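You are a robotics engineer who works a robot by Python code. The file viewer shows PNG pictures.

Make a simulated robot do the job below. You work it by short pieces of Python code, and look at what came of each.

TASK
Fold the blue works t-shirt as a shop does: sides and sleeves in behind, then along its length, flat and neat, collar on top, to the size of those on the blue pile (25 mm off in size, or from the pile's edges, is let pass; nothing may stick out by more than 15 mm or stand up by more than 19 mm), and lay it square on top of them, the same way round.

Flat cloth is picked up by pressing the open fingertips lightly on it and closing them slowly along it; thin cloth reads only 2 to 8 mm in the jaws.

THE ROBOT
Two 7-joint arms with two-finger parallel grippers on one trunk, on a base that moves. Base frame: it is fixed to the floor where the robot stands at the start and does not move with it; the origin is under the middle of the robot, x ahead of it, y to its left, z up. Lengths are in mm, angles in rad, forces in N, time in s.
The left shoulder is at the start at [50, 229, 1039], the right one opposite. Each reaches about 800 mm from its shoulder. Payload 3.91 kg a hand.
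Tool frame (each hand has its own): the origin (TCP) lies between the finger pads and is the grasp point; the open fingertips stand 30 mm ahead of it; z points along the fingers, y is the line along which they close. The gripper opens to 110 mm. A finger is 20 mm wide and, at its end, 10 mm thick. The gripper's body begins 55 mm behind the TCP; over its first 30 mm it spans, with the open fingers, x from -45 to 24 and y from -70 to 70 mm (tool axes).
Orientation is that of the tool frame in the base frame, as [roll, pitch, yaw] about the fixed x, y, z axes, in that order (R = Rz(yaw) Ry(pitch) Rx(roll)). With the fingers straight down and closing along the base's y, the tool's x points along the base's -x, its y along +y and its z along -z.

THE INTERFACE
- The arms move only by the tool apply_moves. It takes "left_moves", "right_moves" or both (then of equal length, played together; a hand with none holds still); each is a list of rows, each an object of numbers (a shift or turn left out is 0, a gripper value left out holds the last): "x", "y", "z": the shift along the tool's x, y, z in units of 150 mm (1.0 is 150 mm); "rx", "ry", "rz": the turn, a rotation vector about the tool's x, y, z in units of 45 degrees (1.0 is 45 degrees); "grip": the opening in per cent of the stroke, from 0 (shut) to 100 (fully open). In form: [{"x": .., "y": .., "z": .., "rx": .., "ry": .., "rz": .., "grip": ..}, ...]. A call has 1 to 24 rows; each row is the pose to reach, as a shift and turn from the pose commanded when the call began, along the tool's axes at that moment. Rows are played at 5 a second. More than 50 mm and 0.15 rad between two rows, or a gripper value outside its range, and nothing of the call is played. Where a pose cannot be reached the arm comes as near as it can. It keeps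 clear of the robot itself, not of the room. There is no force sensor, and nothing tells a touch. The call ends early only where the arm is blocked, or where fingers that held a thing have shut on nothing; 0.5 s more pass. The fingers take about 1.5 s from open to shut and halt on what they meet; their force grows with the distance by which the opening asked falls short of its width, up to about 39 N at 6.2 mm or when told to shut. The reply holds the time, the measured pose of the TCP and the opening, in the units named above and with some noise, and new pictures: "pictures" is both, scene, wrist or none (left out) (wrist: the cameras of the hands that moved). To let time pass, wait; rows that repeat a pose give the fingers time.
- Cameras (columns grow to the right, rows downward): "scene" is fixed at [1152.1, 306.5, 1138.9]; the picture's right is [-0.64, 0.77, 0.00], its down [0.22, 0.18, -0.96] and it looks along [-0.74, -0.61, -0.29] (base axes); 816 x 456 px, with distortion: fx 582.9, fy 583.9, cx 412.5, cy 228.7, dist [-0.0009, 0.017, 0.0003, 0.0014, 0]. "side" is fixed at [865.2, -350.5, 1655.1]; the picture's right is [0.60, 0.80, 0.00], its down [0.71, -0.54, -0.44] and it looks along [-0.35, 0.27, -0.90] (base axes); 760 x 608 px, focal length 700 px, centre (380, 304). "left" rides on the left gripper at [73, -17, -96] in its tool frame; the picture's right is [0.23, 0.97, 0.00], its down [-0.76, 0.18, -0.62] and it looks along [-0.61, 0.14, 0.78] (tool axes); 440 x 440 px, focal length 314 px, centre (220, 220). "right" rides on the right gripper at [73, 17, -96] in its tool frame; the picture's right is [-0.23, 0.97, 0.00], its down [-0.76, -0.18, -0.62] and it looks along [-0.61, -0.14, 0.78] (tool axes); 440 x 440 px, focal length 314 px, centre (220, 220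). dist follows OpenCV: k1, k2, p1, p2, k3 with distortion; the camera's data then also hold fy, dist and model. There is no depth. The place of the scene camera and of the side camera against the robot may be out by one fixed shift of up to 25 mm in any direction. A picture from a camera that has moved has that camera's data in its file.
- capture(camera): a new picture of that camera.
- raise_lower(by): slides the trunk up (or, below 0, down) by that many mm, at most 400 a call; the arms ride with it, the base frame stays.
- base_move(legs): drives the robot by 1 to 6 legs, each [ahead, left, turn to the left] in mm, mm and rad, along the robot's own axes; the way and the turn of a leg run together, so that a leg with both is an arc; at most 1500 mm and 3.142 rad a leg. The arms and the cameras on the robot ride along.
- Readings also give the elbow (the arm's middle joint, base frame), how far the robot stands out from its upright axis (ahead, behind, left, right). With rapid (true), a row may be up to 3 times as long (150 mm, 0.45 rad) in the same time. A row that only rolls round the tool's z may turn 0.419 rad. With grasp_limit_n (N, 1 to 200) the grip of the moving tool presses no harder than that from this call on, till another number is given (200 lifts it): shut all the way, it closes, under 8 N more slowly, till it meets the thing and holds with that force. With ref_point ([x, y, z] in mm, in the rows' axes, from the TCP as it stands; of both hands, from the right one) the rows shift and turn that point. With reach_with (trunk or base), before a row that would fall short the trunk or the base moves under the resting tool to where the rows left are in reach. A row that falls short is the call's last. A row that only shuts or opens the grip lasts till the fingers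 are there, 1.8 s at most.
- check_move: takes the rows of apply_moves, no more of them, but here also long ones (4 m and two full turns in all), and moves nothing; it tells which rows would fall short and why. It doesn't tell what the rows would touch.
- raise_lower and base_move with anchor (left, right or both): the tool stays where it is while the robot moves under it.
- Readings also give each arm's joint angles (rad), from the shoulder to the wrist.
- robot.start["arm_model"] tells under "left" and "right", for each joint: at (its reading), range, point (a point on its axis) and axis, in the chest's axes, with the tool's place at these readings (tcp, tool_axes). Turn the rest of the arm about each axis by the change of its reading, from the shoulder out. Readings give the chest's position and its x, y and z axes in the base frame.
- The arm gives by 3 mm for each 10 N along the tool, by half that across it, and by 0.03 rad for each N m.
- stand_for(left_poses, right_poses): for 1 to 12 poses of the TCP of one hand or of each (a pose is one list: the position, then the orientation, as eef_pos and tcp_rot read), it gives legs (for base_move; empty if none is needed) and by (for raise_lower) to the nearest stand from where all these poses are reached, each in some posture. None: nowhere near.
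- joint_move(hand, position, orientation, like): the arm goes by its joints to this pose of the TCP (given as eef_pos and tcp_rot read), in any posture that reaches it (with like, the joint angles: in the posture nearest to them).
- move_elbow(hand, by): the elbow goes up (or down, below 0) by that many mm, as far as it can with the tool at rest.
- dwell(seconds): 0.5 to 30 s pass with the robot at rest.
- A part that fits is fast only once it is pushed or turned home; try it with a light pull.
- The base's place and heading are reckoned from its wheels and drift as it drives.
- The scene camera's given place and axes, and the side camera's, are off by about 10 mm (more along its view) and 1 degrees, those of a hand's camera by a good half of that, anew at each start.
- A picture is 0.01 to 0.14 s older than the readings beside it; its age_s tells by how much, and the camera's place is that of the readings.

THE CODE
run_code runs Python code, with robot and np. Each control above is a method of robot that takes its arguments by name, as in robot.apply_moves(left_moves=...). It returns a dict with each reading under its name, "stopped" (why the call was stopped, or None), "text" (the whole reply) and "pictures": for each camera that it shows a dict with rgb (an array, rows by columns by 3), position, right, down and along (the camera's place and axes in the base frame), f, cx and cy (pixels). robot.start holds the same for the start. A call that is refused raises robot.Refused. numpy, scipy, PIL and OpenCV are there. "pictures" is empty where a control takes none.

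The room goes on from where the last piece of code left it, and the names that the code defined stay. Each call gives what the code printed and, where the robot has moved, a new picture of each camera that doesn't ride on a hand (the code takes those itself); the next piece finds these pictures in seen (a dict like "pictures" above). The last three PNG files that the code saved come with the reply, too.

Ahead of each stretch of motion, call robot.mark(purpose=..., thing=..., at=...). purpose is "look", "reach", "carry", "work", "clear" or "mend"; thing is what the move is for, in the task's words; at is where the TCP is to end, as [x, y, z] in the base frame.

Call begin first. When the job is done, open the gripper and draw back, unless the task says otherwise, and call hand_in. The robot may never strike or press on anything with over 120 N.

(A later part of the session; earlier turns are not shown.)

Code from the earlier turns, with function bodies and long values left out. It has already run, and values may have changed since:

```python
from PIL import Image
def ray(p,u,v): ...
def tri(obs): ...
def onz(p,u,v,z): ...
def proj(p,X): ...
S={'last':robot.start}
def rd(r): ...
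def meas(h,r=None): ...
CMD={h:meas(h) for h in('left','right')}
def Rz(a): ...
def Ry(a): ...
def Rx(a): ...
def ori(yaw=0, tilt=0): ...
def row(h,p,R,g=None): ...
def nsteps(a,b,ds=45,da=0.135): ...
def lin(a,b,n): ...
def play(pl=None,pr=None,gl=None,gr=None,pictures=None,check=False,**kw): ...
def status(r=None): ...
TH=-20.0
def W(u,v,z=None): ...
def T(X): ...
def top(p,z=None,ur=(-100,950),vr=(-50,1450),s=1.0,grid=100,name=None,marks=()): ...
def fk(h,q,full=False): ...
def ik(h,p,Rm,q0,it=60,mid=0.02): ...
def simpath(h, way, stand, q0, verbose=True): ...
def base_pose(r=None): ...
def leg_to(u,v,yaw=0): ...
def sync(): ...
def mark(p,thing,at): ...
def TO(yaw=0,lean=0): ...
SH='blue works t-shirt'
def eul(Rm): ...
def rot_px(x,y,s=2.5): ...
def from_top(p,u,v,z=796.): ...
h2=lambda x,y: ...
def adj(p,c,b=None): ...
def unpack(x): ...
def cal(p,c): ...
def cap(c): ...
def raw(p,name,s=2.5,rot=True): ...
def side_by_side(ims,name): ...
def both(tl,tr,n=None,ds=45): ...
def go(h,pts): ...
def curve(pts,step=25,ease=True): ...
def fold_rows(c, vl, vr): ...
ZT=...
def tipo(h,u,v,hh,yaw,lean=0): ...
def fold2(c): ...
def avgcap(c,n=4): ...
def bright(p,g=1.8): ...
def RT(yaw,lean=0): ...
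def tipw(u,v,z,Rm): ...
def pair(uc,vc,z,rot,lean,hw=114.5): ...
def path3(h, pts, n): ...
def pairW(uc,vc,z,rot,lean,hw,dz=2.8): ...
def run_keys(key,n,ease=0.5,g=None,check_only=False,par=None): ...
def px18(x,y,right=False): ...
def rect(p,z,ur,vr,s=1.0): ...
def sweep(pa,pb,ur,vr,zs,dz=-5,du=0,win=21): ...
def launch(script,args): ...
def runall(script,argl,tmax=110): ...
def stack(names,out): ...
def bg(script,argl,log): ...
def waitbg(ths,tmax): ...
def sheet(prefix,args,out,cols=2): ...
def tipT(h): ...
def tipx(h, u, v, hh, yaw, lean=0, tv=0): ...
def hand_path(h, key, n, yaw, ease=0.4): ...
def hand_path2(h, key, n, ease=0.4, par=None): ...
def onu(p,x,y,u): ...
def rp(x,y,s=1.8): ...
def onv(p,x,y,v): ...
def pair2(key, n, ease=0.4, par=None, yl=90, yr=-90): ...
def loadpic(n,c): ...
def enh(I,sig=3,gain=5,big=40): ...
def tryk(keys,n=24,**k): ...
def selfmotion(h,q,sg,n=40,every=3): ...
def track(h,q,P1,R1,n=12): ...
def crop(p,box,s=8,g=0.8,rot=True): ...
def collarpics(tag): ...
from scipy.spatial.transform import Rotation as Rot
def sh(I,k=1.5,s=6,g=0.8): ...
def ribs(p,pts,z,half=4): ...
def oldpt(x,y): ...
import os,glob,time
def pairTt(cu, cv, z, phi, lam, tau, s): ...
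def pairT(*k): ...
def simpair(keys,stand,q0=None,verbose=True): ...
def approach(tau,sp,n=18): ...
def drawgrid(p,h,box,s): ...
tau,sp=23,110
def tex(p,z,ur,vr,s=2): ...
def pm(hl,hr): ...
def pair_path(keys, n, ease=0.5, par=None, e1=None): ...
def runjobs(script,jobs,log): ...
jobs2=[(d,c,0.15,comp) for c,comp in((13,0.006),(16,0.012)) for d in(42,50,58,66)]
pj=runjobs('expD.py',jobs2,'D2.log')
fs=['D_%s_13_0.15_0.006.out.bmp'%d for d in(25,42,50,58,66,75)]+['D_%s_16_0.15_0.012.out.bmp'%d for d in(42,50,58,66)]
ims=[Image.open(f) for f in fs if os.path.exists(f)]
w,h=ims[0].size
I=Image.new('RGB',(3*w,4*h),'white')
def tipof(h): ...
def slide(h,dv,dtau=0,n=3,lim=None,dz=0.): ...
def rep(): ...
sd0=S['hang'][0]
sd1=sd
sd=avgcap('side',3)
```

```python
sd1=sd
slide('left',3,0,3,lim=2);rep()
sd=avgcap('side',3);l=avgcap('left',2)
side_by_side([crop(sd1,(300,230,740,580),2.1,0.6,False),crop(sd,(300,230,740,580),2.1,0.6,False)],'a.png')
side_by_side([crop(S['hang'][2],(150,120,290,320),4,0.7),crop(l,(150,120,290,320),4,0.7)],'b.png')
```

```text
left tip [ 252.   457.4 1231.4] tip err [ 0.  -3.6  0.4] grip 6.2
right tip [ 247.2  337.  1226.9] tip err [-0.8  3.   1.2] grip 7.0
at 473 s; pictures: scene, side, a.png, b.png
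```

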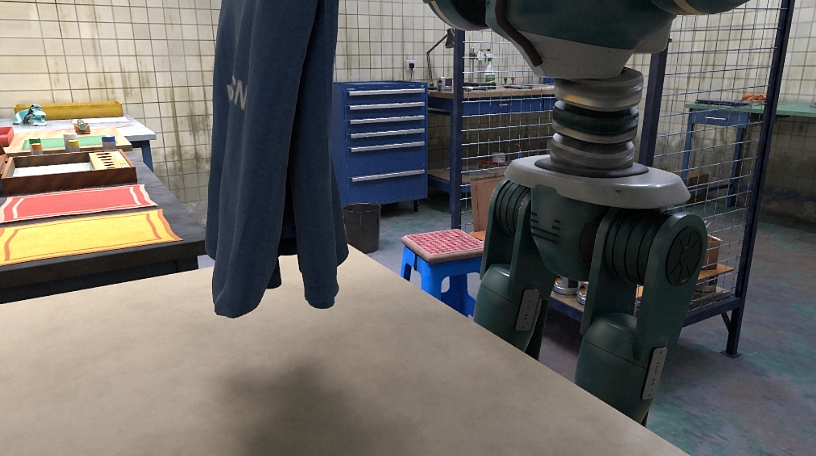

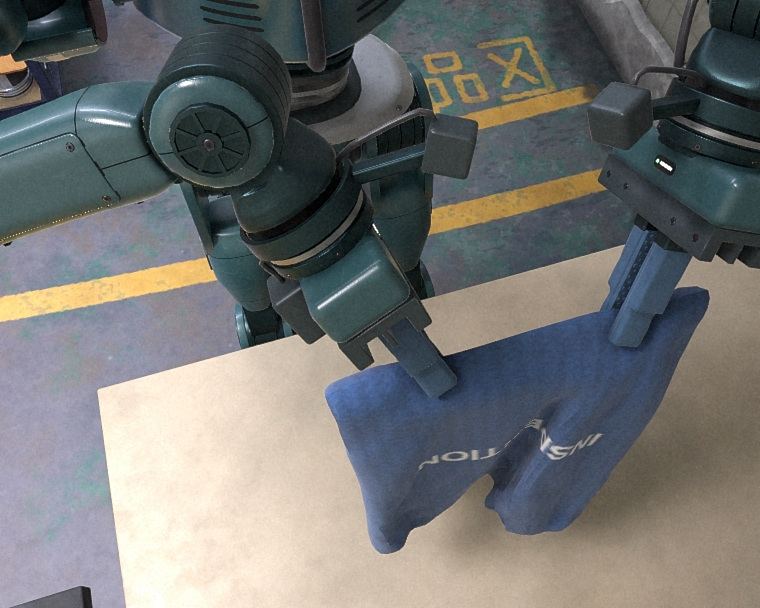

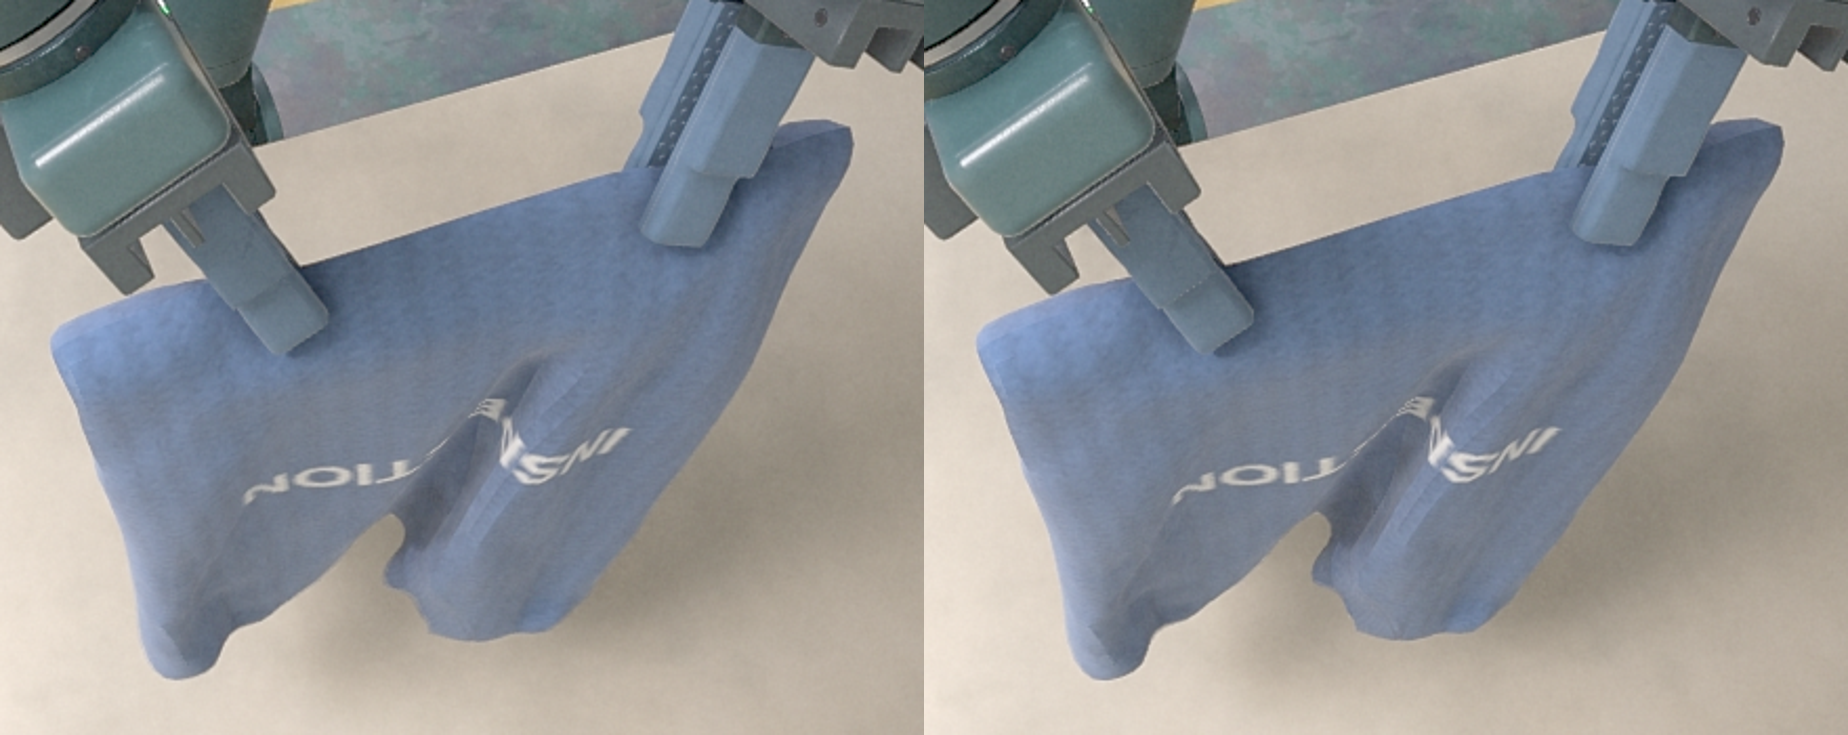

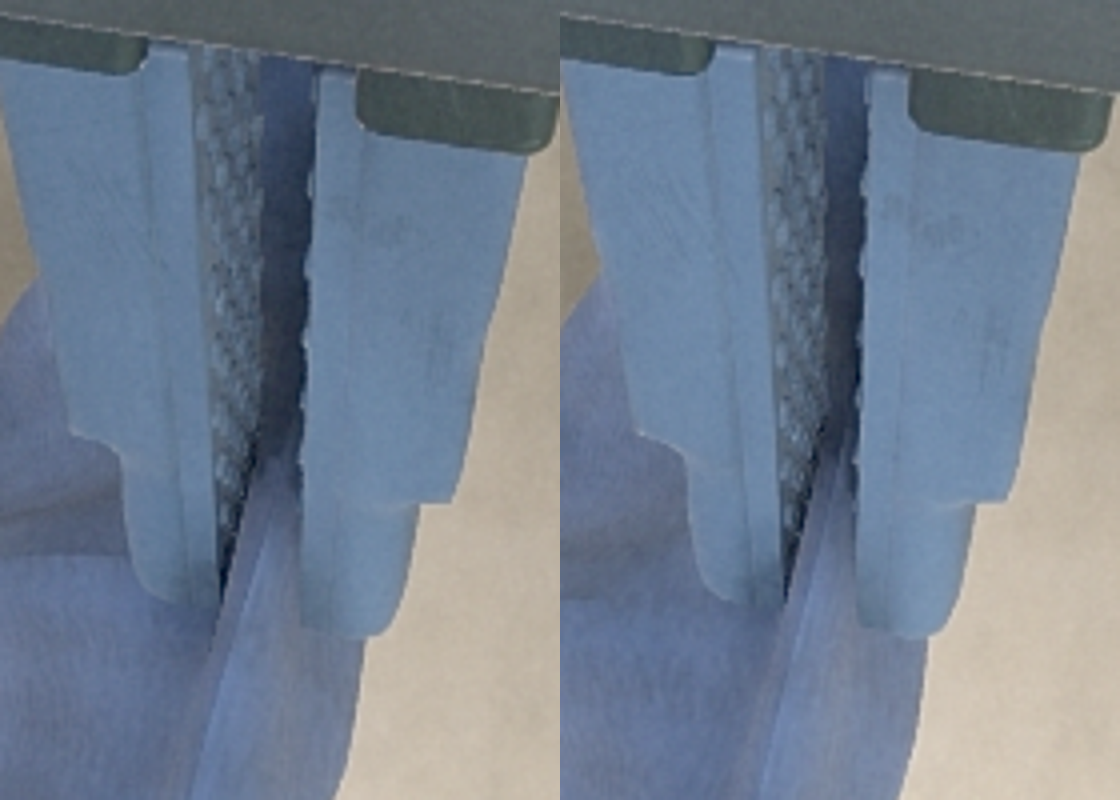

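```python
src=open('expD.py').read()
src=src.replace("d,c,sh,comp=map(float,sys.argv[1:5])","d0,d1,c,sh,comp=map(float,sys.argv[1:6])").replace("[-(132.8-d),132.8-d]","[sg*(132.8-d) for sg in(-1,1) for d in np.arange(d0+9,d1-8,2.)]").replace("D_%s","E_%s")
open('expE.py','w').write(src)
jobs3=[(a,b,c,0.15,comp) for c,comp in((13,0.006),(16,0.012)) for a,b in((30,69),(14,69),(30,86))]
pj=runjobs('expE.py',jobs3,'E.log')
def simq(keys,stand,q0=None):
    res={}
    for h in('left','right'):
        q=np.array(S['last'][h+'_joint angles'] if q0 is None else q0[h],float);c=np.array(stand[:3],float);Rb=Rz(stand[3]);cur=fk(h,q)
        for k in keys:
            p,Rm=pairTt(*k)[h];tg=(Rb.T@(p-c),Rb.T@Rm);worst=0
            for pp in lin(cur,tg,nsteps(cur,tg,70,0.25)):
                q,e,a,mg,el=ik(h,pp[0],pp[1],q,it=18);worst=max(worst,e)
            cur=tg;print(h[0],k[:3],k[4:6],'e%.0f m%.2f'%(worst,mg),np.round(q,1).tolist(),np.round(Rb@el+c).astype(int).tolist())
        res[h]=q
    return res
for st in[(-500,400,1125,0),(-500,400,1200,0)]:
    print(st)
    qq=simq([(330,400,1165,0,78,23,112),(240,400,1040,0,70,23,112),(110,400,900,0,66,23,112),(40,400,835,0,66,23,112),(-10,400,815,0,72,23,112),(-10,400,812,0,78,38,145),(20,400,900,0,66,38,145),(200,400,1130,0,60,38,145)],st)
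pj.wait(100);print(open('E.log').read())
```

```text
(-500, 400, 1125, 0)
l (330, 400, 1165) (78, 23) e0 m0.55 [1.7, 0.1, -1.5, 0.6, -1.7, 0.4, -1.4] [-143, 655, 1163]
l (240, 400, 1040) (70, 23) e0 m0.37 [1.5, 0.5, -1.5, 1.3, -2.5, 0.5, -0.5] [-165, 752, 1113]
l (110, 400, 900) (66, 23) e14 m0.00 [0.9, 0.6, -1.1, 1.8, -2.9, 0.8, -0.5] [-241, 792, 963]
l (40, 400, 835) (66, 23) e24 m0.00 [0.1, 0.2, -0.5, 1.9, -2.9, 0.8, -1.3] [-392, 685, 825]
l (-10, 400, 815) (72, 23) e1 m0.00 [-0.2, -0.1, -0.2, 2.0, -2.9, 0.6, -1.9] [-492, 598, 819]
l (-10, 400, 812) (78, 38) e0 m0.61 [-0.1, 0.4, -0.4, 1.9, -2.2, 0.3, -2.1] [-450, 738, 834]
l (20, 400, 900) (66, 38) e0 m0.43 [0.2, 0.3, -0.2, 2.1, -2.4, 0.9, -1.6] [-385, 703, 830]
l (200, 400, 1130) (60, 38) e0 m0.68 [1.2, 0.3, -0.5, 1.3, -2.1, 1.2, -1.4] [-164, 706, 1032]
r (330, 400, 1165) (78, 23) e0 m0.55 [1.6, 0.1, -1.3, 0.6, -1.9, 0.4, -1.4] [-141, 145, 1151]
r (240, 400, 1040) (70, 23) e0 m0.36 [1.4, 0.5, -1.4, 1.3, -2.5, 0.6, -0.6] [-166, 49, 1091]
r (110, 400, 900) (66, 23) e14 m0.00 [0.8, 0.6, -1.1, 1.8, -2.9, 0.8, -0.5] [-249, 15, 946]
r (40, 400, 835) (66, 23) e23 m0.00 [0.1, 0.2, -0.4, 1.9, -2.9, 0.8, -1.4] [-401, 132, 821]
r (-10, 400, 815) (72, 23) e0 m0.00 [-0.2, -0.1, -0.2, 2.0, -2.9, 0.6, -1.9] [-492, 201, 819]
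r (-10, 400, 812) (78, 38) e0 m0.62 [-0.1, 0.4, -0.4, 1.9, -2.2, 0.3, -2.1] [-448, 58, 836]
r (20, 400, 900) (66, 38) e0 m0.43 [0.1, 0.3, -0.2, 2.1, -2.4, 0.9, -1.6] [-388, 97, 830]
r (200, 400, 1130) (60, 38) e0 m0.68 [1.2, 0.3, -0.5, 1.3, -2.1, 1.1, -1.4] [-165, 94, 1028]
(-500, 400, 1200, 0)
l (330, 400, 1165) (78, 23) e0 m0.59 [1.6, 0.2, -1.7, 0.7, -1.9, 0.2, -1.1] [-142, 666, 1212]
l (240, 400, 1040) (70, 23) e0 m0.18 [1.3, 0.4, -1.3, 1.3, -2.7, 0.5, -0.6] [-174, 743, 1114]
l (110, 400, 900) (66, 23) e11 m0.00 [0.4, 0.3, -0.6, 1.7, -2.9, 0.7, -1.1] [-321, 704, 927]
l (40, 400, 835) (66, 23) e5 m0.02 [-0.0, -0.0, -0.2, 1.7, -2.8, 0.6, -1.8] [-436, 612, 890]
l (-10, 400, 815) (72, 23) e0 m0.19 [-0.2, -0.1, -0.2, 1.8, -2.7, 0.4, -2.0] [-496, 609, 893]
l (-10, 400, 812) (78, 38) e0 m0.86 [0.1, 0.6, -0.8, 1.7, -2.0, -0.1, -2.1] [-398, 793, 941]
l (20, 400, 900) (66, 38) e0 m0.52 [0.1, 0.3, -0.3, 1.9, -2.3, 0.7, -1.8] [-412, 710, 903]
l (200, 400, 1130) (60, 38) e0 m0.69 [1.0, 0.3, -0.5, 1.4, -2.2, 1.1, -1.5] [-184, 708, 1060]
r (330, 400, 1165) (78, 23) e0 m0.59 [1.6, 0.2, -1.5, 0.7, -2.0, 0.2, -1.1] [-142, 134, 1197]
r (240, 400, 1040) (70, 23) e0 m0.17 [1.2, 0.4, -1.3, 1.3, -2.7, 0.5, -0.6] [-177, 61, 1101]
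r (110, 400, 900) (66, 23) e10 m0.00 [0.4, 0.2, -0.5, 1.7, -2.9, 0.7, -1.2] [-327, 105, 922]
r (40, 400, 835) (66, 23) e4 m0.03 [-0.0, -0.0, -0.2, 1.7, -2.8, 0.6, -1.8] [-437, 189, 890]
r (-10, 400, 815) (72, 23) e0 m0.20 [-0.2, -0.0, -0.2, 1.8, -2.7, 0.4, -2.0] [-495, 190, 893]
r (-10, 400, 812) (78, 38) e0 m0.88 [0.2, 0.6, -0.9, 1.6, -2.0, -0.1, -2.1] [-394, 5, 944]
r (20, 400, 900) (66, 38) e0 m0.52 [0.1, 0.3, -0.3, 1.9, -2.3, 0.7, -1.8] [-413, 88, 903]
r (200, 400, 1130) (60, 38) e0 m0.69 [1.0, 0.3, -0.5, 1.4, -2.2, 1.0, -1.5] [-186, 92, 1057]
['14', '69', '13', '0.15', '0.006'] collar w 262 depth 44 | hem w 259 depth 38 | droop [3. 3.] t 22
['30', '69', '13', '0.15', '0.006'] collar w 256 depth 49 | hem w 252 depth 44 | droop [7. 7.] t 22
['30', '69', '16', '0.15', '0.012'] collar w 262 depth 42 | hem w 255 depth 45 | droop [5. 5.] t 22
['30', '86', '13', '0.15', '0.006'] collar w 256 depth 54 | hem w 252 depth 33 | droop [7. 7.] t 23
['14', '69', '16', '0.15', '0.012'] collar w 269 depth 39 | hem w 256 depth 47 | droop [2. 2.] t 22
['30', '86', '16', '0.15', '0.012'] collar w 256 depth 45 | hem w 251 depth 45 | droop [5. 5.] t 22
at 473 s; pictures: none, as the robot has not moved
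```

```python
t2,s2=42,140
for st in[(-490,400,1200,0)]:
    print(st)
    qq=simq([(340,400,1165,0,76,23,112),(240,400,1035,0,60,23,112),(110,400,900,0,44,23,112),(40,400,835,0,36,23,112),(-5,400,818,0,36,23,112),(-12,400,815,0,50,t2,s2),(-10,400,812,0,74,t2,s2),(20,400,900,0,62,t2,s2),(200,400,1130,0,55,t2,s2),(100,400,1228,0,40,t2,s2)],st)
for st in [(-205,900,1200,6),(-230,930,1200,5)]:
    print(st)
    simq([(380,1014,1228,0,45,t2,s2),(610,1014,1203,0,78,t2,s2),(485,1014,1040,0,64,t2,s2),(385,1014,945,0,56,t2,s2),(262,1014,875,0,52,t2,s2),(215,1014,875,0,52,t2,s2)],st,qq)
```

```text
(-490, 400, 1200, 0)
l (340, 400, 1165) (76, 23) e0 m0.58 [1.6, 0.2, -1.6, 0.7, -1.8, 0.3, -1.2] [-132, 663, 1211]
l (240, 400, 1035) (60, 23) e0 m0.53 [1.5, 0.5, -1.6, 1.3, -2.3, 0.5, -0.5] [-154, 746, 1169]
l (110, 400, 900) (44, 23) e0 m0.38 [1.2, 0.6, -1.6, 1.6, -2.5, 0.7, -0.3] [-189, 790, 1111]
l (40, 400, 835) (36, 23) e0 m0.32 [1.1, 0.7, -1.6, 1.8, -2.5, 0.8, -0.3] [-211, 801, 1079]
l (-5, 400, 818) (36, 23) e0 m0.16 [1.0, 0.7, -1.6, 1.9, -2.7, 0.8, -0.2] [-234, 812, 1057]
l (-12, 400, 815) (50, 42) e0 m0.22 [0.6, 0.8, -1.2, 1.8, -2.6, 0.3, -0.7] [-314, 843, 1014]
l (-10, 400, 812) (74, 42) e0 m0.34 [0.2, 0.7, -0.9, 1.7, -2.5, -0.0, -1.4] [-383, 806, 951]
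l (20, 400, 900) (62, 42) e0 m0.54 [0.3, 0.6, -0.7, 1.9, -2.3, 0.5, -1.4] [-357, 806, 959]
l (200, 400, 1130) (55, 42) e0 m0.83 [1.1, 0.4, -0.7, 1.3, -1.9, 1.0, -1.4] [-172, 746, 1095]
l (100, 400, 1228) (40, 42) e0 m0.68 [1.4, 0.5, -0.7, 1.6, -1.7, 1.3, -1.0] [-170, 778, 1163]
r (340, 400, 1165) (76, 23) e0 m0.58 [1.6, 0.2, -1.5, 0.7, -1.9, 0.3, -1.2] [-131, 137, 1197]
r (240, 400, 1035) (60, 23) e0 m0.51 [1.4, 0.4, -1.5, 1.3, -2.4, 0.6, -0.6] [-156, 55, 1150]
r (110, 400, 900) (44, 23) e0 m0.37 [1.2, 0.6, -1.5, 1.6, -2.5, 0.7, -0.4] [-195, 12, 1094]
r (40, 400, 835) (36, 23) e0 m0.32 [1.0, 0.6, -1.5, 1.7, -2.5, 0.8, -0.3] [-218, 1, 1065]
r (-5, 400, 818) (36, 23) e0 m0.16 [0.9, 0.7, -1.5, 1.9, -2.7, 0.8, -0.2] [-241, -11, 1045]
r (-12, 400, 815) (50, 42) e0 m0.24 [0.5, 0.8, -1.2, 1.8, -2.6, 0.2, -0.7] [-316, -41, 1010]
r (-10, 400, 812) (74, 42) e0 m0.35 [0.2, 0.7, -0.9, 1.7, -2.5, -0.1, -1.4] [-382, -5, 950]
r (20, 400, 900) (62, 42) e0 m0.55 [0.3, 0.6, -0.7, 1.9, -2.3, 0.5, -1.4] [-358, -6, 958]
r (200, 400, 1130) (55, 42) e0 m0.83 [1.1, 0.4, -0.7, 1.3, -1.9, 1.0, -1.4] [-173, 54, 1093]
r (100, 400, 1228) (40, 42) e0 m0.69 [1.4, 0.5, -0.7, 1.6, -1.7, 1.3, -1.0] [-171, 21, 1159]
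(-205, 900, 1200, 6)
l (380, 1014, 1228) (45, 42) e0 m0.70 [1.3, 0.6, -0.7, 1.5, -1.6, 1.3, -1.3] [54, 1333, 1157]
l (610, 1014, 1203) (78, 42) e36 m0.01 [1.6, 0.0, -0.5, 0.0, -1.3, 0.9, -2.8] [128, 1167, 1227]
l (485, 1014, 1040) (64, 42) e905 m0.00 [3.0, -0.4, -0.4, 0.0, -1.3, 2.0, -3.0] [-135, 1009, 1481]
l (385, 1014, 945) (56, 42) e788 m0.00 [3.0, -0.4, -0.8, 0.0, -1.7, 1.9, -3.0] [-131, 1003, 1478]
l (262, 1014, 875) (52, 42) e832 m0.00 [3.0, -0.4, -0.7, 0.0, -1.6, 2.0, -3.0] [-131, 1004, 1478]
l (215, 1014, 875) (52, 42) e824 m0.00 [3.0, -0.4, -0.7, 0.0, -1.6, 1.7, -3.0] [-131, 1004, 1478]
r (380, 1014, 1228) (45, 42) e0 m0.79 [1.4, 0.5, -0.9, 1.7, -2.0, 1.2, -0.7] [160, 576, 1166]
r (610, 1014, 1203) (78, 42) e0 m0.53 [1.4, 0.1, -0.9, 0.6, -1.6, 0.5, -2.1] [178, 686, 1172]
r (485, 1014, 1040) (64, 42) e0 m0.62 [1.1, 0.5, -1.1, 1.4, -2.2, 0.5, -1.0] [136, 577, 1077]
r (385, 1014, 945) (56, 42) e0 m0.32 [0.8, 0.6, -1.0, 1.7, -2.5, 0.6, -0.8] [78, 551, 1009]
r (262, 1014, 875) (52, 42) e0 m0.07 [0.2, 0.5, -0.7, 2.0, -2.8, 0.7, -0.9] [-48, 562, 924]
r (215, 1014, 875) (52, 42) e0 m0.02 [-0.0, 0.3, -0.6, 2.1, -2.8, 0.8, -1.1] [-114, 584, 904]
(-230, 930, 1200, 5)
l (380, 1014, 1228) (45, 42) e0 m0.73 [1.4, 0.6, -0.7, 1.4, -1.6, 1.3, -1.3] [52, 1340, 1163]
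l (610, 1014, 1203) (78, 42) e61 m0.31 [1.5, 0.1, -0.6, 0.3, -1.4, 0.8, -2.6] [108, 1200, 1184]
l (485, 1014, 1040) (64, 42) e927 m0.00 [3.0, -0.4, -0.2, 0.0, -1.0, 2.0, -3.0] [-159, 1041, 1483]
l (385, 1014, 945) (56, 42) e870 m0.00 [3.0, -0.4, -0.4, 0.0, -1.3, 2.0, -3.0] [-158, 1037, 1481]
l (262, 1014, 875) (52, 42) e847 m0.00 [3.0, -0.4, -0.7, 0.0, -1.5, 1.7, -3.0] [-156, 1033, 1479]
l (215, 1014, 875) (52, 42) e805 m0.00 [3.0, -0.4, -0.6, 0.0, -1.4, 2.0, -3.0] [-157, 1035, 1480]
r (380, 1014, 1228) (45, 42) e0 m0.80 [1.4, 0.5, -0.8, 1.6, -1.9, 1.2, -0.9] [128, 596, 1164]
r (610, 1014, 1203) (78, 42) e14 m0.00 [1.6, -0.1, -0.6, 0.0, -1.4, 0.6, -2.7] [144, 764, 1229]
r (485, 1014, 1040) (64, 42) e958 m0.00 [3.0, -0.4, -0.5, 0.0, -1.4, 2.0, -3.0] [-140, 839, 1480]
r (385, 1014, 945) (56, 42) e797 m0.00 [3.0, -0.4, -0.8, 0.0, -1.6, 1.7, -3.0] [-138, 843, 1478]
r (262, 1014, 875) (52, 42) e816 m0.00 [3.0, -0.4, -0.8, 0.0, -1.7, 1.8, -3.0] [-137, 843, 1478]
r (215, 1014, 875) (52, 42) e812 m0.00 [3.0, -0.4, -0.6, 0.0, -1.5, 1.7, -3.0] [-139, 840, 1479]
at 473 s; pictures: none, as the robot has not moved
```

```python
mark('mend',SH,W(0,395,835))
kF=[(250,397.5,1228,0,30,tau,127),(275,396,1228,0,34,tau,113),(400,395,1222,0,53,tau,112),(520,395,1195,0,70,tau,112),(558,395,1160,0,73,tau,112)]
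kD=[kF[-1],(522,395,1122,0,69,tau,112),(450,395,1058,0,61,tau,112),(350,395,962,0,50,tau,112),(280,395,890,0,42,tau,112),(245,395,850,0,38,tau,112),(225,395,830,0,36,tau,112)]
pl,pr=pair_path(kF+kD[1:],24,0.0);print(play(pl,pr,0,0,check=True)[:600]) if False else None
pl,pr=pair_path(kF,16,0.7)
t=play(pl,pr,0,0,check=True);print(t)
plx,prx=pair_path(kF+kD[1:],24,0.0);print(play(plx,prx,0,0,check=True)[:700])
print([np.round(Rz(-TH)@(CMD[h][0]-pairT(*kF[0])[i][0]),1) for i,h in enumerate(('left','right'))])
```

```text
every row is in reach
right hand would fall short: row 23, 24 (row 23: joint 5 at its end (1 is at the shoulder); short by 19.0 mm and 0.017 rad; another posture of the arm reaches the last pose; with reach_with the robot looks for a place from which the rows are in reach)
[array([2., 0., 0.]), array([-2., -0.,  0.])]
at 473 s; pictures: scene, side
```

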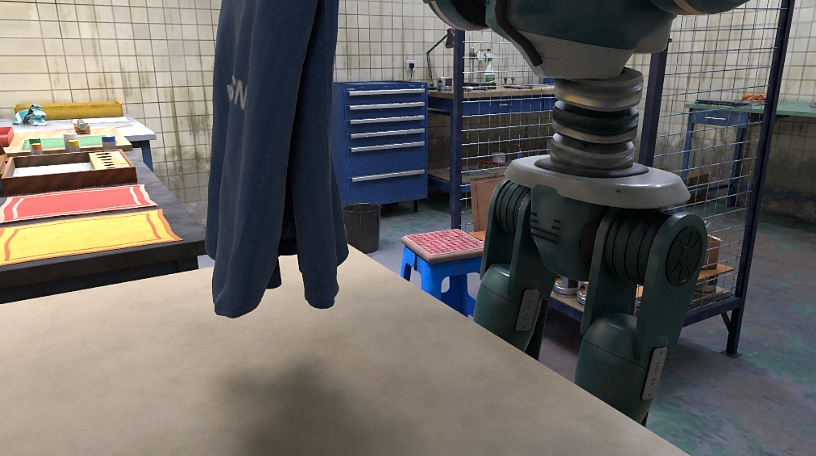

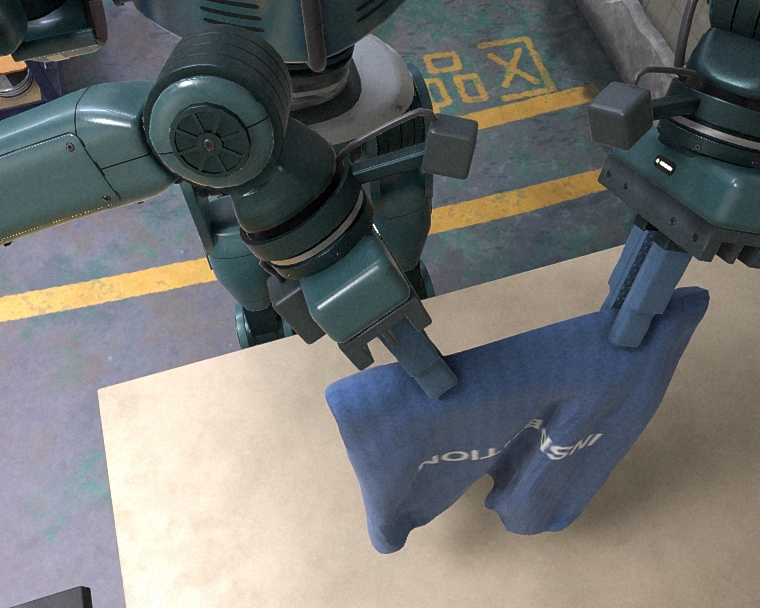

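```python
vT=380
kF=[(250,397.5,1228,0,30,tau,127),(275,395,1228,0,34,tau,113),(400,388,1222,0,53,tau,112),(520,382,1195,0,70,tau,112),(558,vT,1160,0,73,tau,112)]
kD=[kF[-1],(522,vT,1122,0,68,tau,112),(450,vT,1058,0,58,tau,112),(350,vT,962,0,45,tau,112),(280,vT,890,0,35,tau,112),(245,vT,850,0,30,tau,112),(225,vT,830,0,28,tau,112)]
plx,prx=pair_path(kF+kD[1:],24,0.0);t=play(plx,prx,0,0,check=True);print(t[:500])
if 'fall short' not in t:
    pl,pr=pair_path(kF,16,0.7)
    r=play(pl,pr,0,0,grasp_limit_n=200);rep()
    pl,pr=pair_path(kD,24,0.4);t=play(pl,pr,0,0,check=True);print(t[:500])
    if 'fall short' not in t:
        r=play(pl,pr,0,0);status();rep()
    l=avgcap('left',2);r_=avgcap('right',2);sd=avgcap('side',3);sc=avgcap('scene',3)
    side_by_side([raw(l,None,1.7),raw(r_,None,1.7)],'b.png')
    crop(sc,(0,200,480,456),3.4,0.7,False).save('a.png')
```

```text
every row is in reach
left tip [ 559.6  435.2 1163.2] tip err [-0.4 -0.8  0.2] grip 5.9
right tip [ 555.2  324.6 1158.4] tip err [-0.8  0.6  0.7] grip 6.6
every row is in reach
left [ 755.3 -113.2  857.9] err [-1.   0.3  0.5] ang 0.003 grip 5.9 q [0.958, 0.761, -1.665, 1.768, -2.552, 0.639, -0.264] elb [665.8, 255.9, 1136.2]
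right [ 706.3 -238.6  853.1] err [0.1 0.8 1. ] ang 0.006 grip 6.6 q [0.859, 0.517, -1.55, 1.679, -2.635, 0.799, -0.23] elb [410.0, -495.1, 1093.0]
t 481.9 base [289.4, -60.9, -0.35] chest [290.3, -62.4, 1274.8]
left tip [226.1 435.9 833.5] tip err [-0.9 -0.1  0.5] grip 5.9
right tip [222.8 324.9 828.8] tip err [-0.2  0.9  1.1] grip 6.6
at 483 s; pictures: scene, side, b.png, a.png
```

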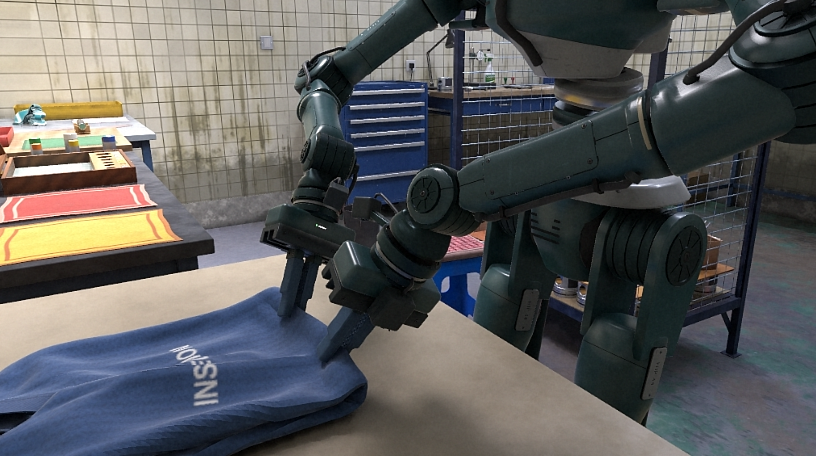

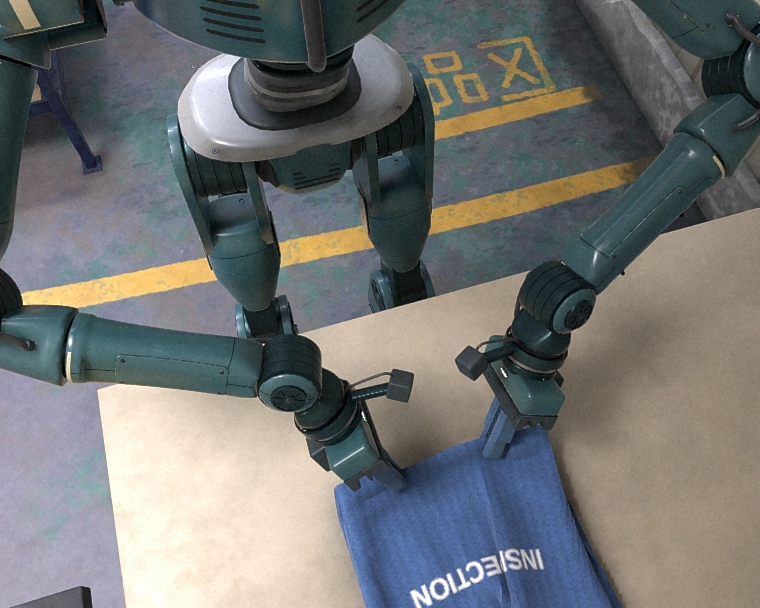

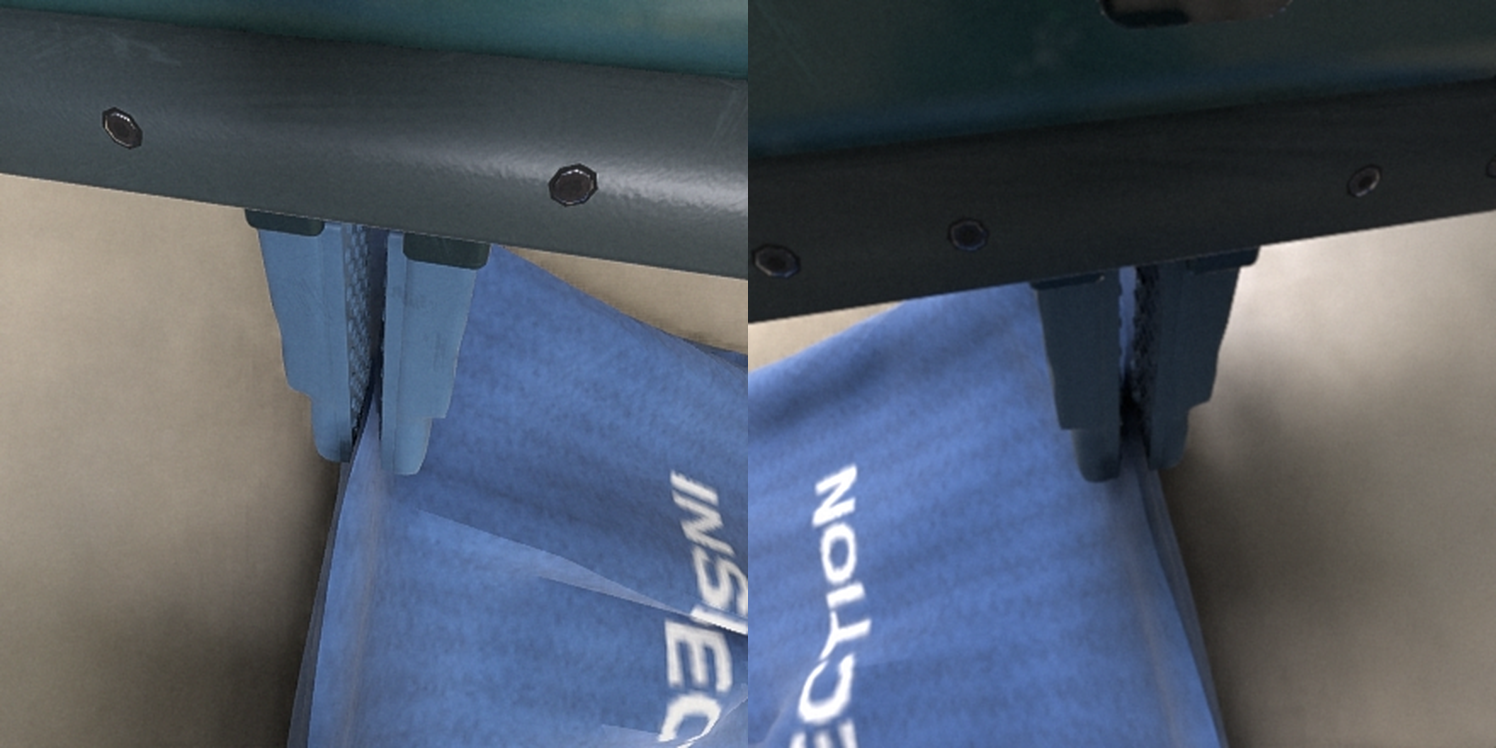

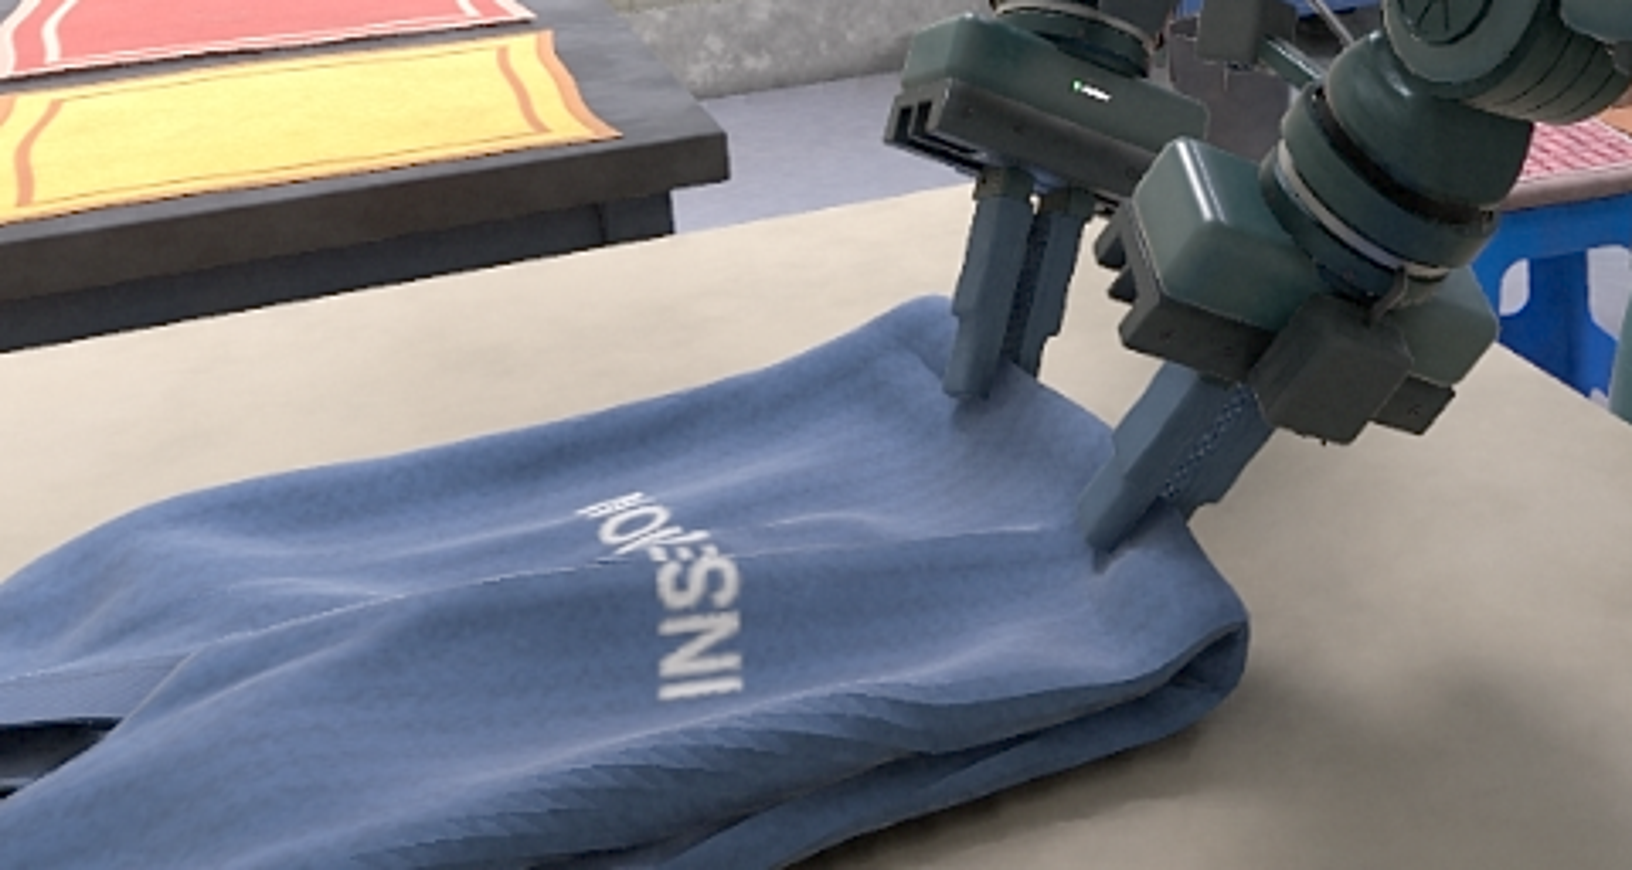

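```python
r=rd(robot.base_move(legs=[[-228,0,0]]));print(r['stopped']);sync();status();rep();print(T(np.r_[base_pose()[:2],0]))
l=avgcap('left',2);r_=avgcap('right',2);sd=avgcap('side',4);sc=avgcap('scene',4)
side_by_side([raw(l,None,1.7),raw(r_,None,1.7)],'b.png')
crop(sc,(100,200,620,456),3.2,0.7,False).save('a.png')
top(sd,ZT+15,(-100,420),(150,620),2.2,50,'c.png')
```

```text
None
left [536.2 -32.2 858.6] err [0. 0. 0.] ang 0.0 grip 5.9 q [0.962, 0.761, -1.665, 1.768, -2.546, 0.639, -0.267] elb [447.9, 337.1, 1137.0]
right [ 485.4 -157.   853.6] err [0. 0. 0.] ang 0.0 grip 6.6 q [0.857, 0.518, -1.55, 1.681, -2.635, 0.801, -0.229] elb [189.2, -413.0, 1093.1]
t 484.6 base [72.1, 19.7, -0.353] chest [70.1, 20.0, 1275.0]
left tip [ -7.5 437.1 834.2] tip err [0. 0. 0.] grip 5.9
right tip [-12.7 326.  829.3] tip err [0. 0. 0.] grip 6.6
[-474.4  338.9    0. ]
at 487 s; pictures: scene, side, b.png, a.png, c.png
```

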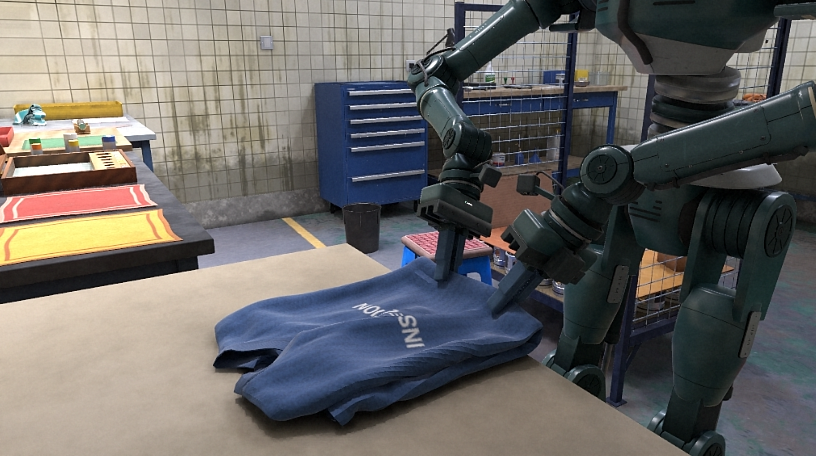

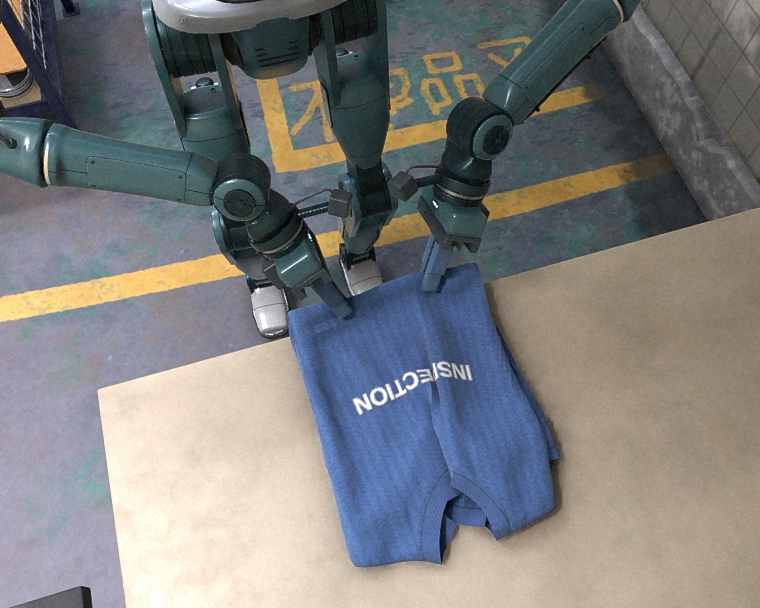

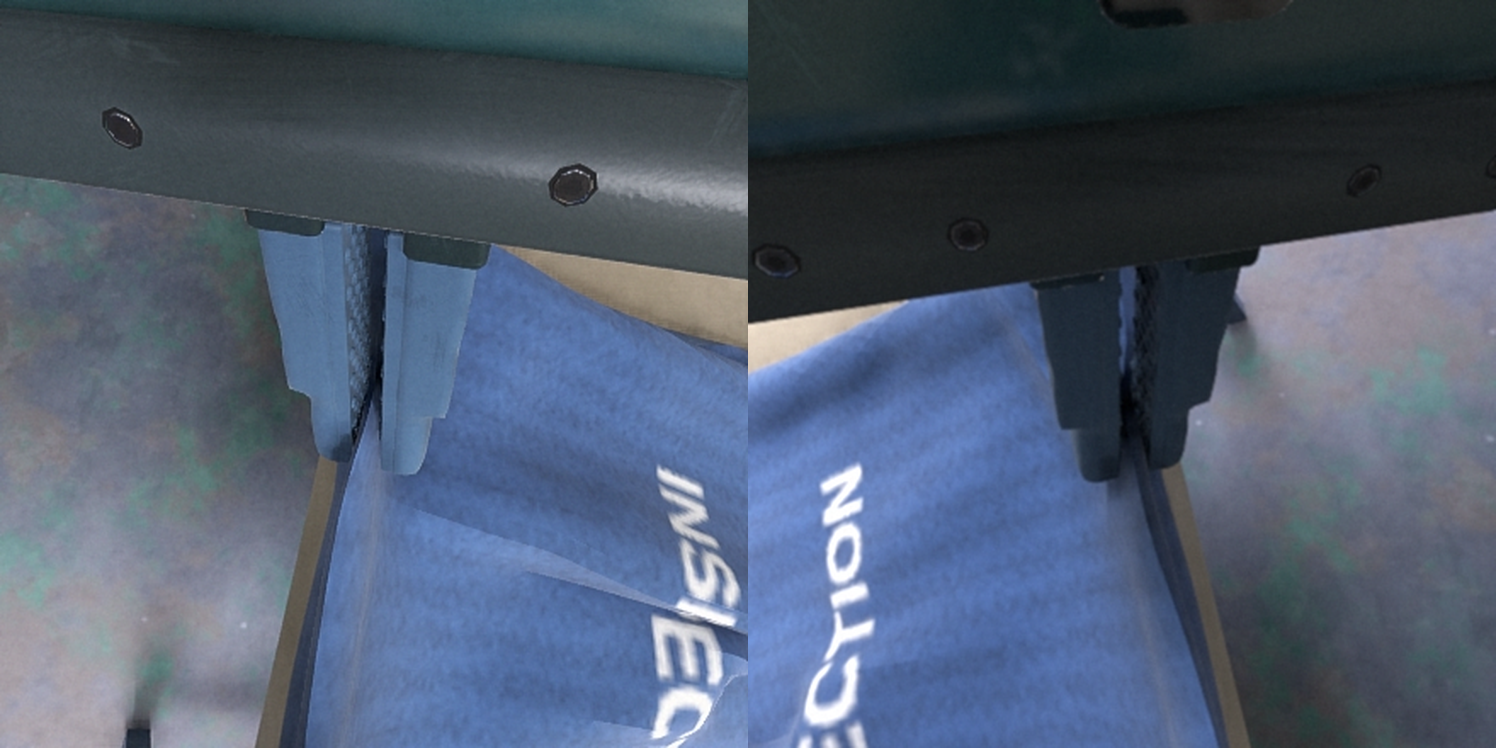

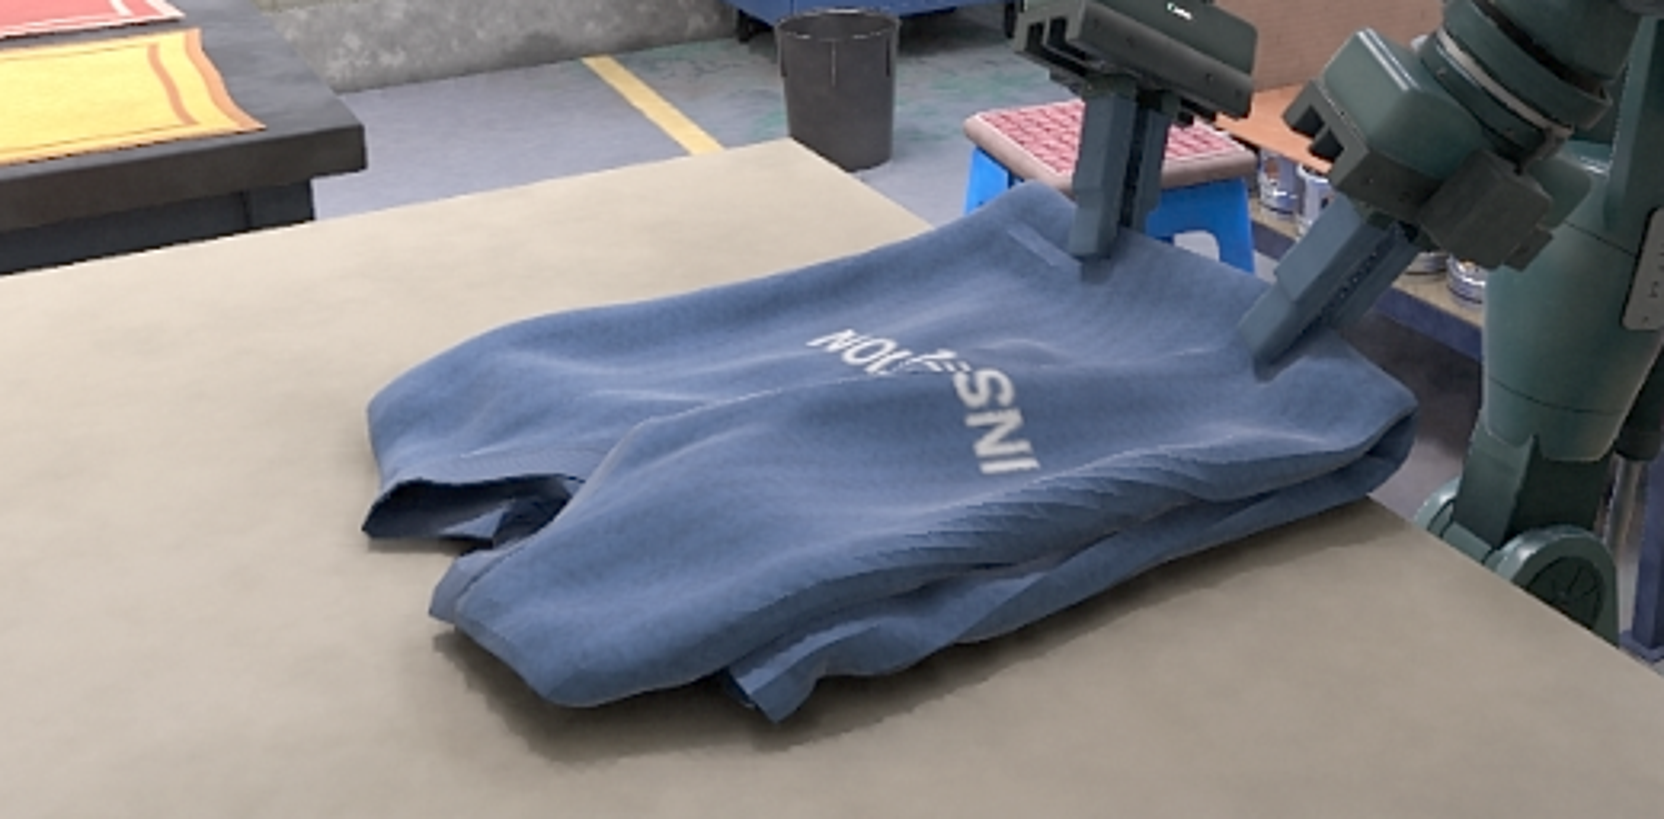

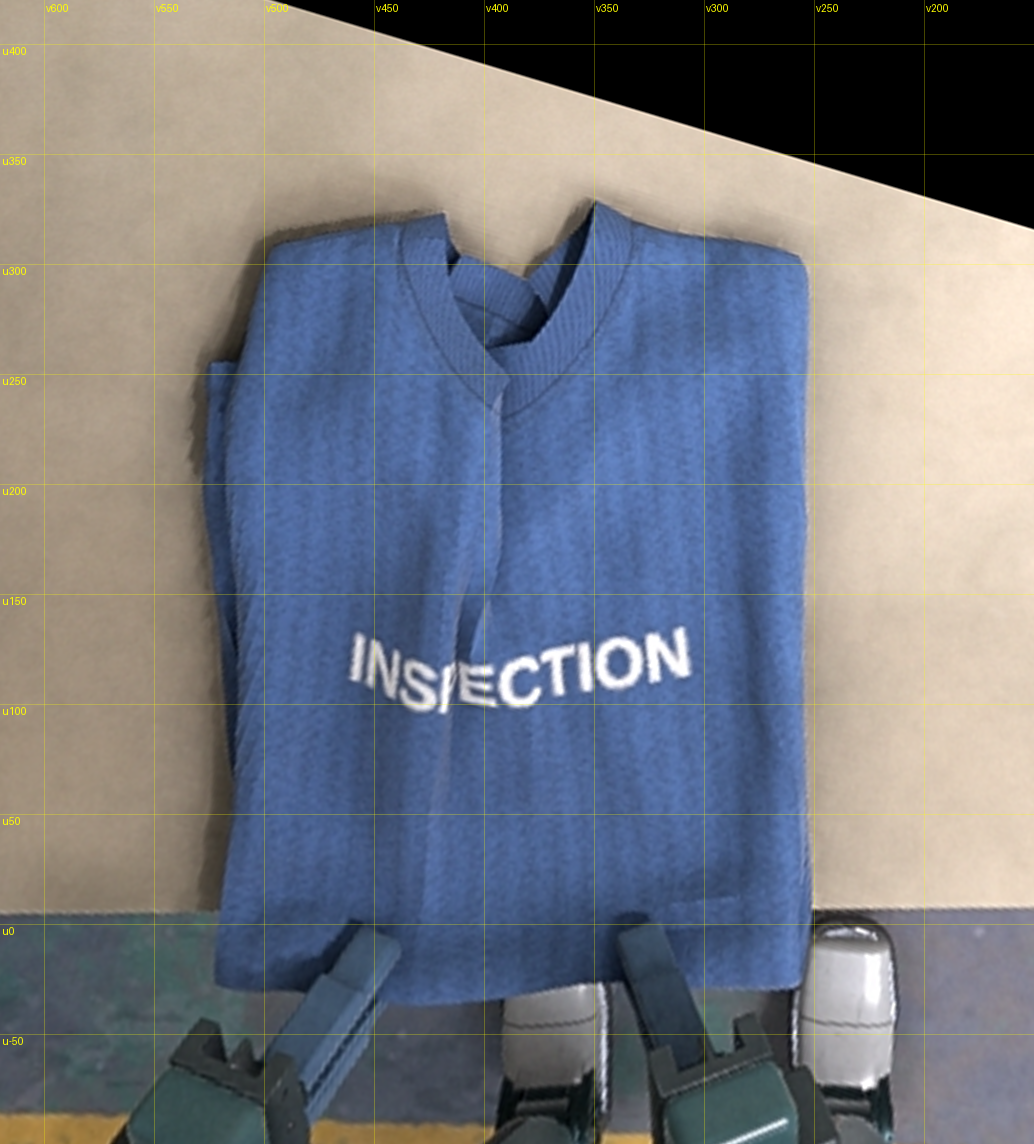

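```python
src=open('expE.py').read()
src=src.replace("k=(abs(P[:,1]-y0)<1);top","""for yy in(38*H,1*H):
    k=np.nonzero(abs(P[:,1]-yy)<1)[0];k=k[abs(P[k,0])<215]
    o.append('roll %d %d'%(-P[k[x[k,0].argmin()],0]-132.8,P[k[x[k,0].argmax()],0]-132.8))
k=np.nonzero((abs(P[:,1]-41*H)<1)&(abs(abs(P[:,0])-5*H)<1))[0];o.append('collar pts %d'%np.ptp(x[k,0]))
k=(abs(P[:,1]-y0)<1);top""").replace("'| hem',o[1],","o[2],o[4],'| hem',o[1],o[3],").replace("E_%s","F_%s")
open('expF.py','w').write(src)
jobs4=[(60,86,c,sh_,comp) for c,sh_,comp in((13,0.15,0.006),(13,0.02,0.006),(17,0.02,0.004),(20,0.15,0.003),(20,0.02,0.02),(17,1,0.003),(22,1,0.002),(16,0.005,0.02))]
pj=runjobs('expF.py',jobs4,'F.log')
try: pj.wait(115)
except Exception as e: print('still running')
print(open('F.log').read())
def sheet(jobs,pre,name='a.png',nc=3):
    fs=[pre+'_%s.out.bmp'%'_'.join(map(str,j)) for j in jobs];ims=[Image.open(f) for f in fs if os.path.exists(f)];w,h=ims[0].size
    I=Image.new('RGB',(nc*w,-(-len(ims)//nc)*h),'white')
    for i,m in enumerate(ims): I.paste(m,((i%nc)*w,(i//nc)*h))
    I.save(name)
sheet(jobs4,'F')
I=Image.new('RGB',(1632,912))
for i,n in enumerate((119,126,136,206)): I.paste(Image.fromarray(np.clip((np.array(Image.open('pics/%03d_scene.png'%n).convert('RGB'))/255.)**0.65*255,0,255).astype('u1')),((i%2)*816,(i//2)*456))
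I.save('b.png')
```

```text
['60', '86', '13', '0.15', '0.006'] collar w 217 depth 75 roll 0 0 collar pts 138 | hem w 210 depth 54 roll 0 0 | droop [23. 23.] t 24
['60', '86', '13', '0.02', '0.006'] collar w 214 depth 83 roll 0 0 collar pts 123 | hem w 202 depth 66 roll 0 0 | droop [23. 21.] t 24
['60', '86', '20', '0.15', '0.003'] collar w 225 depth 54 roll 0 16 collar pts 148 | hem w 213 depth 45 roll 0 0 | droop [27. 28.] t 23
['60', '86', '17', '0.02', '0.004'] collar w 228 depth 71 roll 0 0 collar pts 131 | hem w 212 depth 53 roll 0 0 | droop [29. 31.] t 24
['60', '86', '20', '0.02', '0.02'] collar w 246 depth 84 roll 0 16 collar pts 153 | hem w 229 depth 70 roll 0 0 | droop [15. 17.] t 23
['60', '86', '17', '1', '0.003'] collar w 227 depth 63 roll 0 0 collar pts 144 | hem w 215 depth 41 roll 0 0 | droop [32. 33.] t 24
['60', '86', '22', '1', '0.002'] collar w 210 depth 61 roll 0 16 collar pts 141 | hem w 205 depth 40 roll 0 0 | droop [32. 32.] t 22
['60', '86', '16', '0.005', '0.02'] collar w 226 depth 70 roll 0 0 collar pts 133 | hem w 214 depth 65 roll 0 0 | droop [26. 26.] t 22
at 487 s; pictures: a.png, b.png
```

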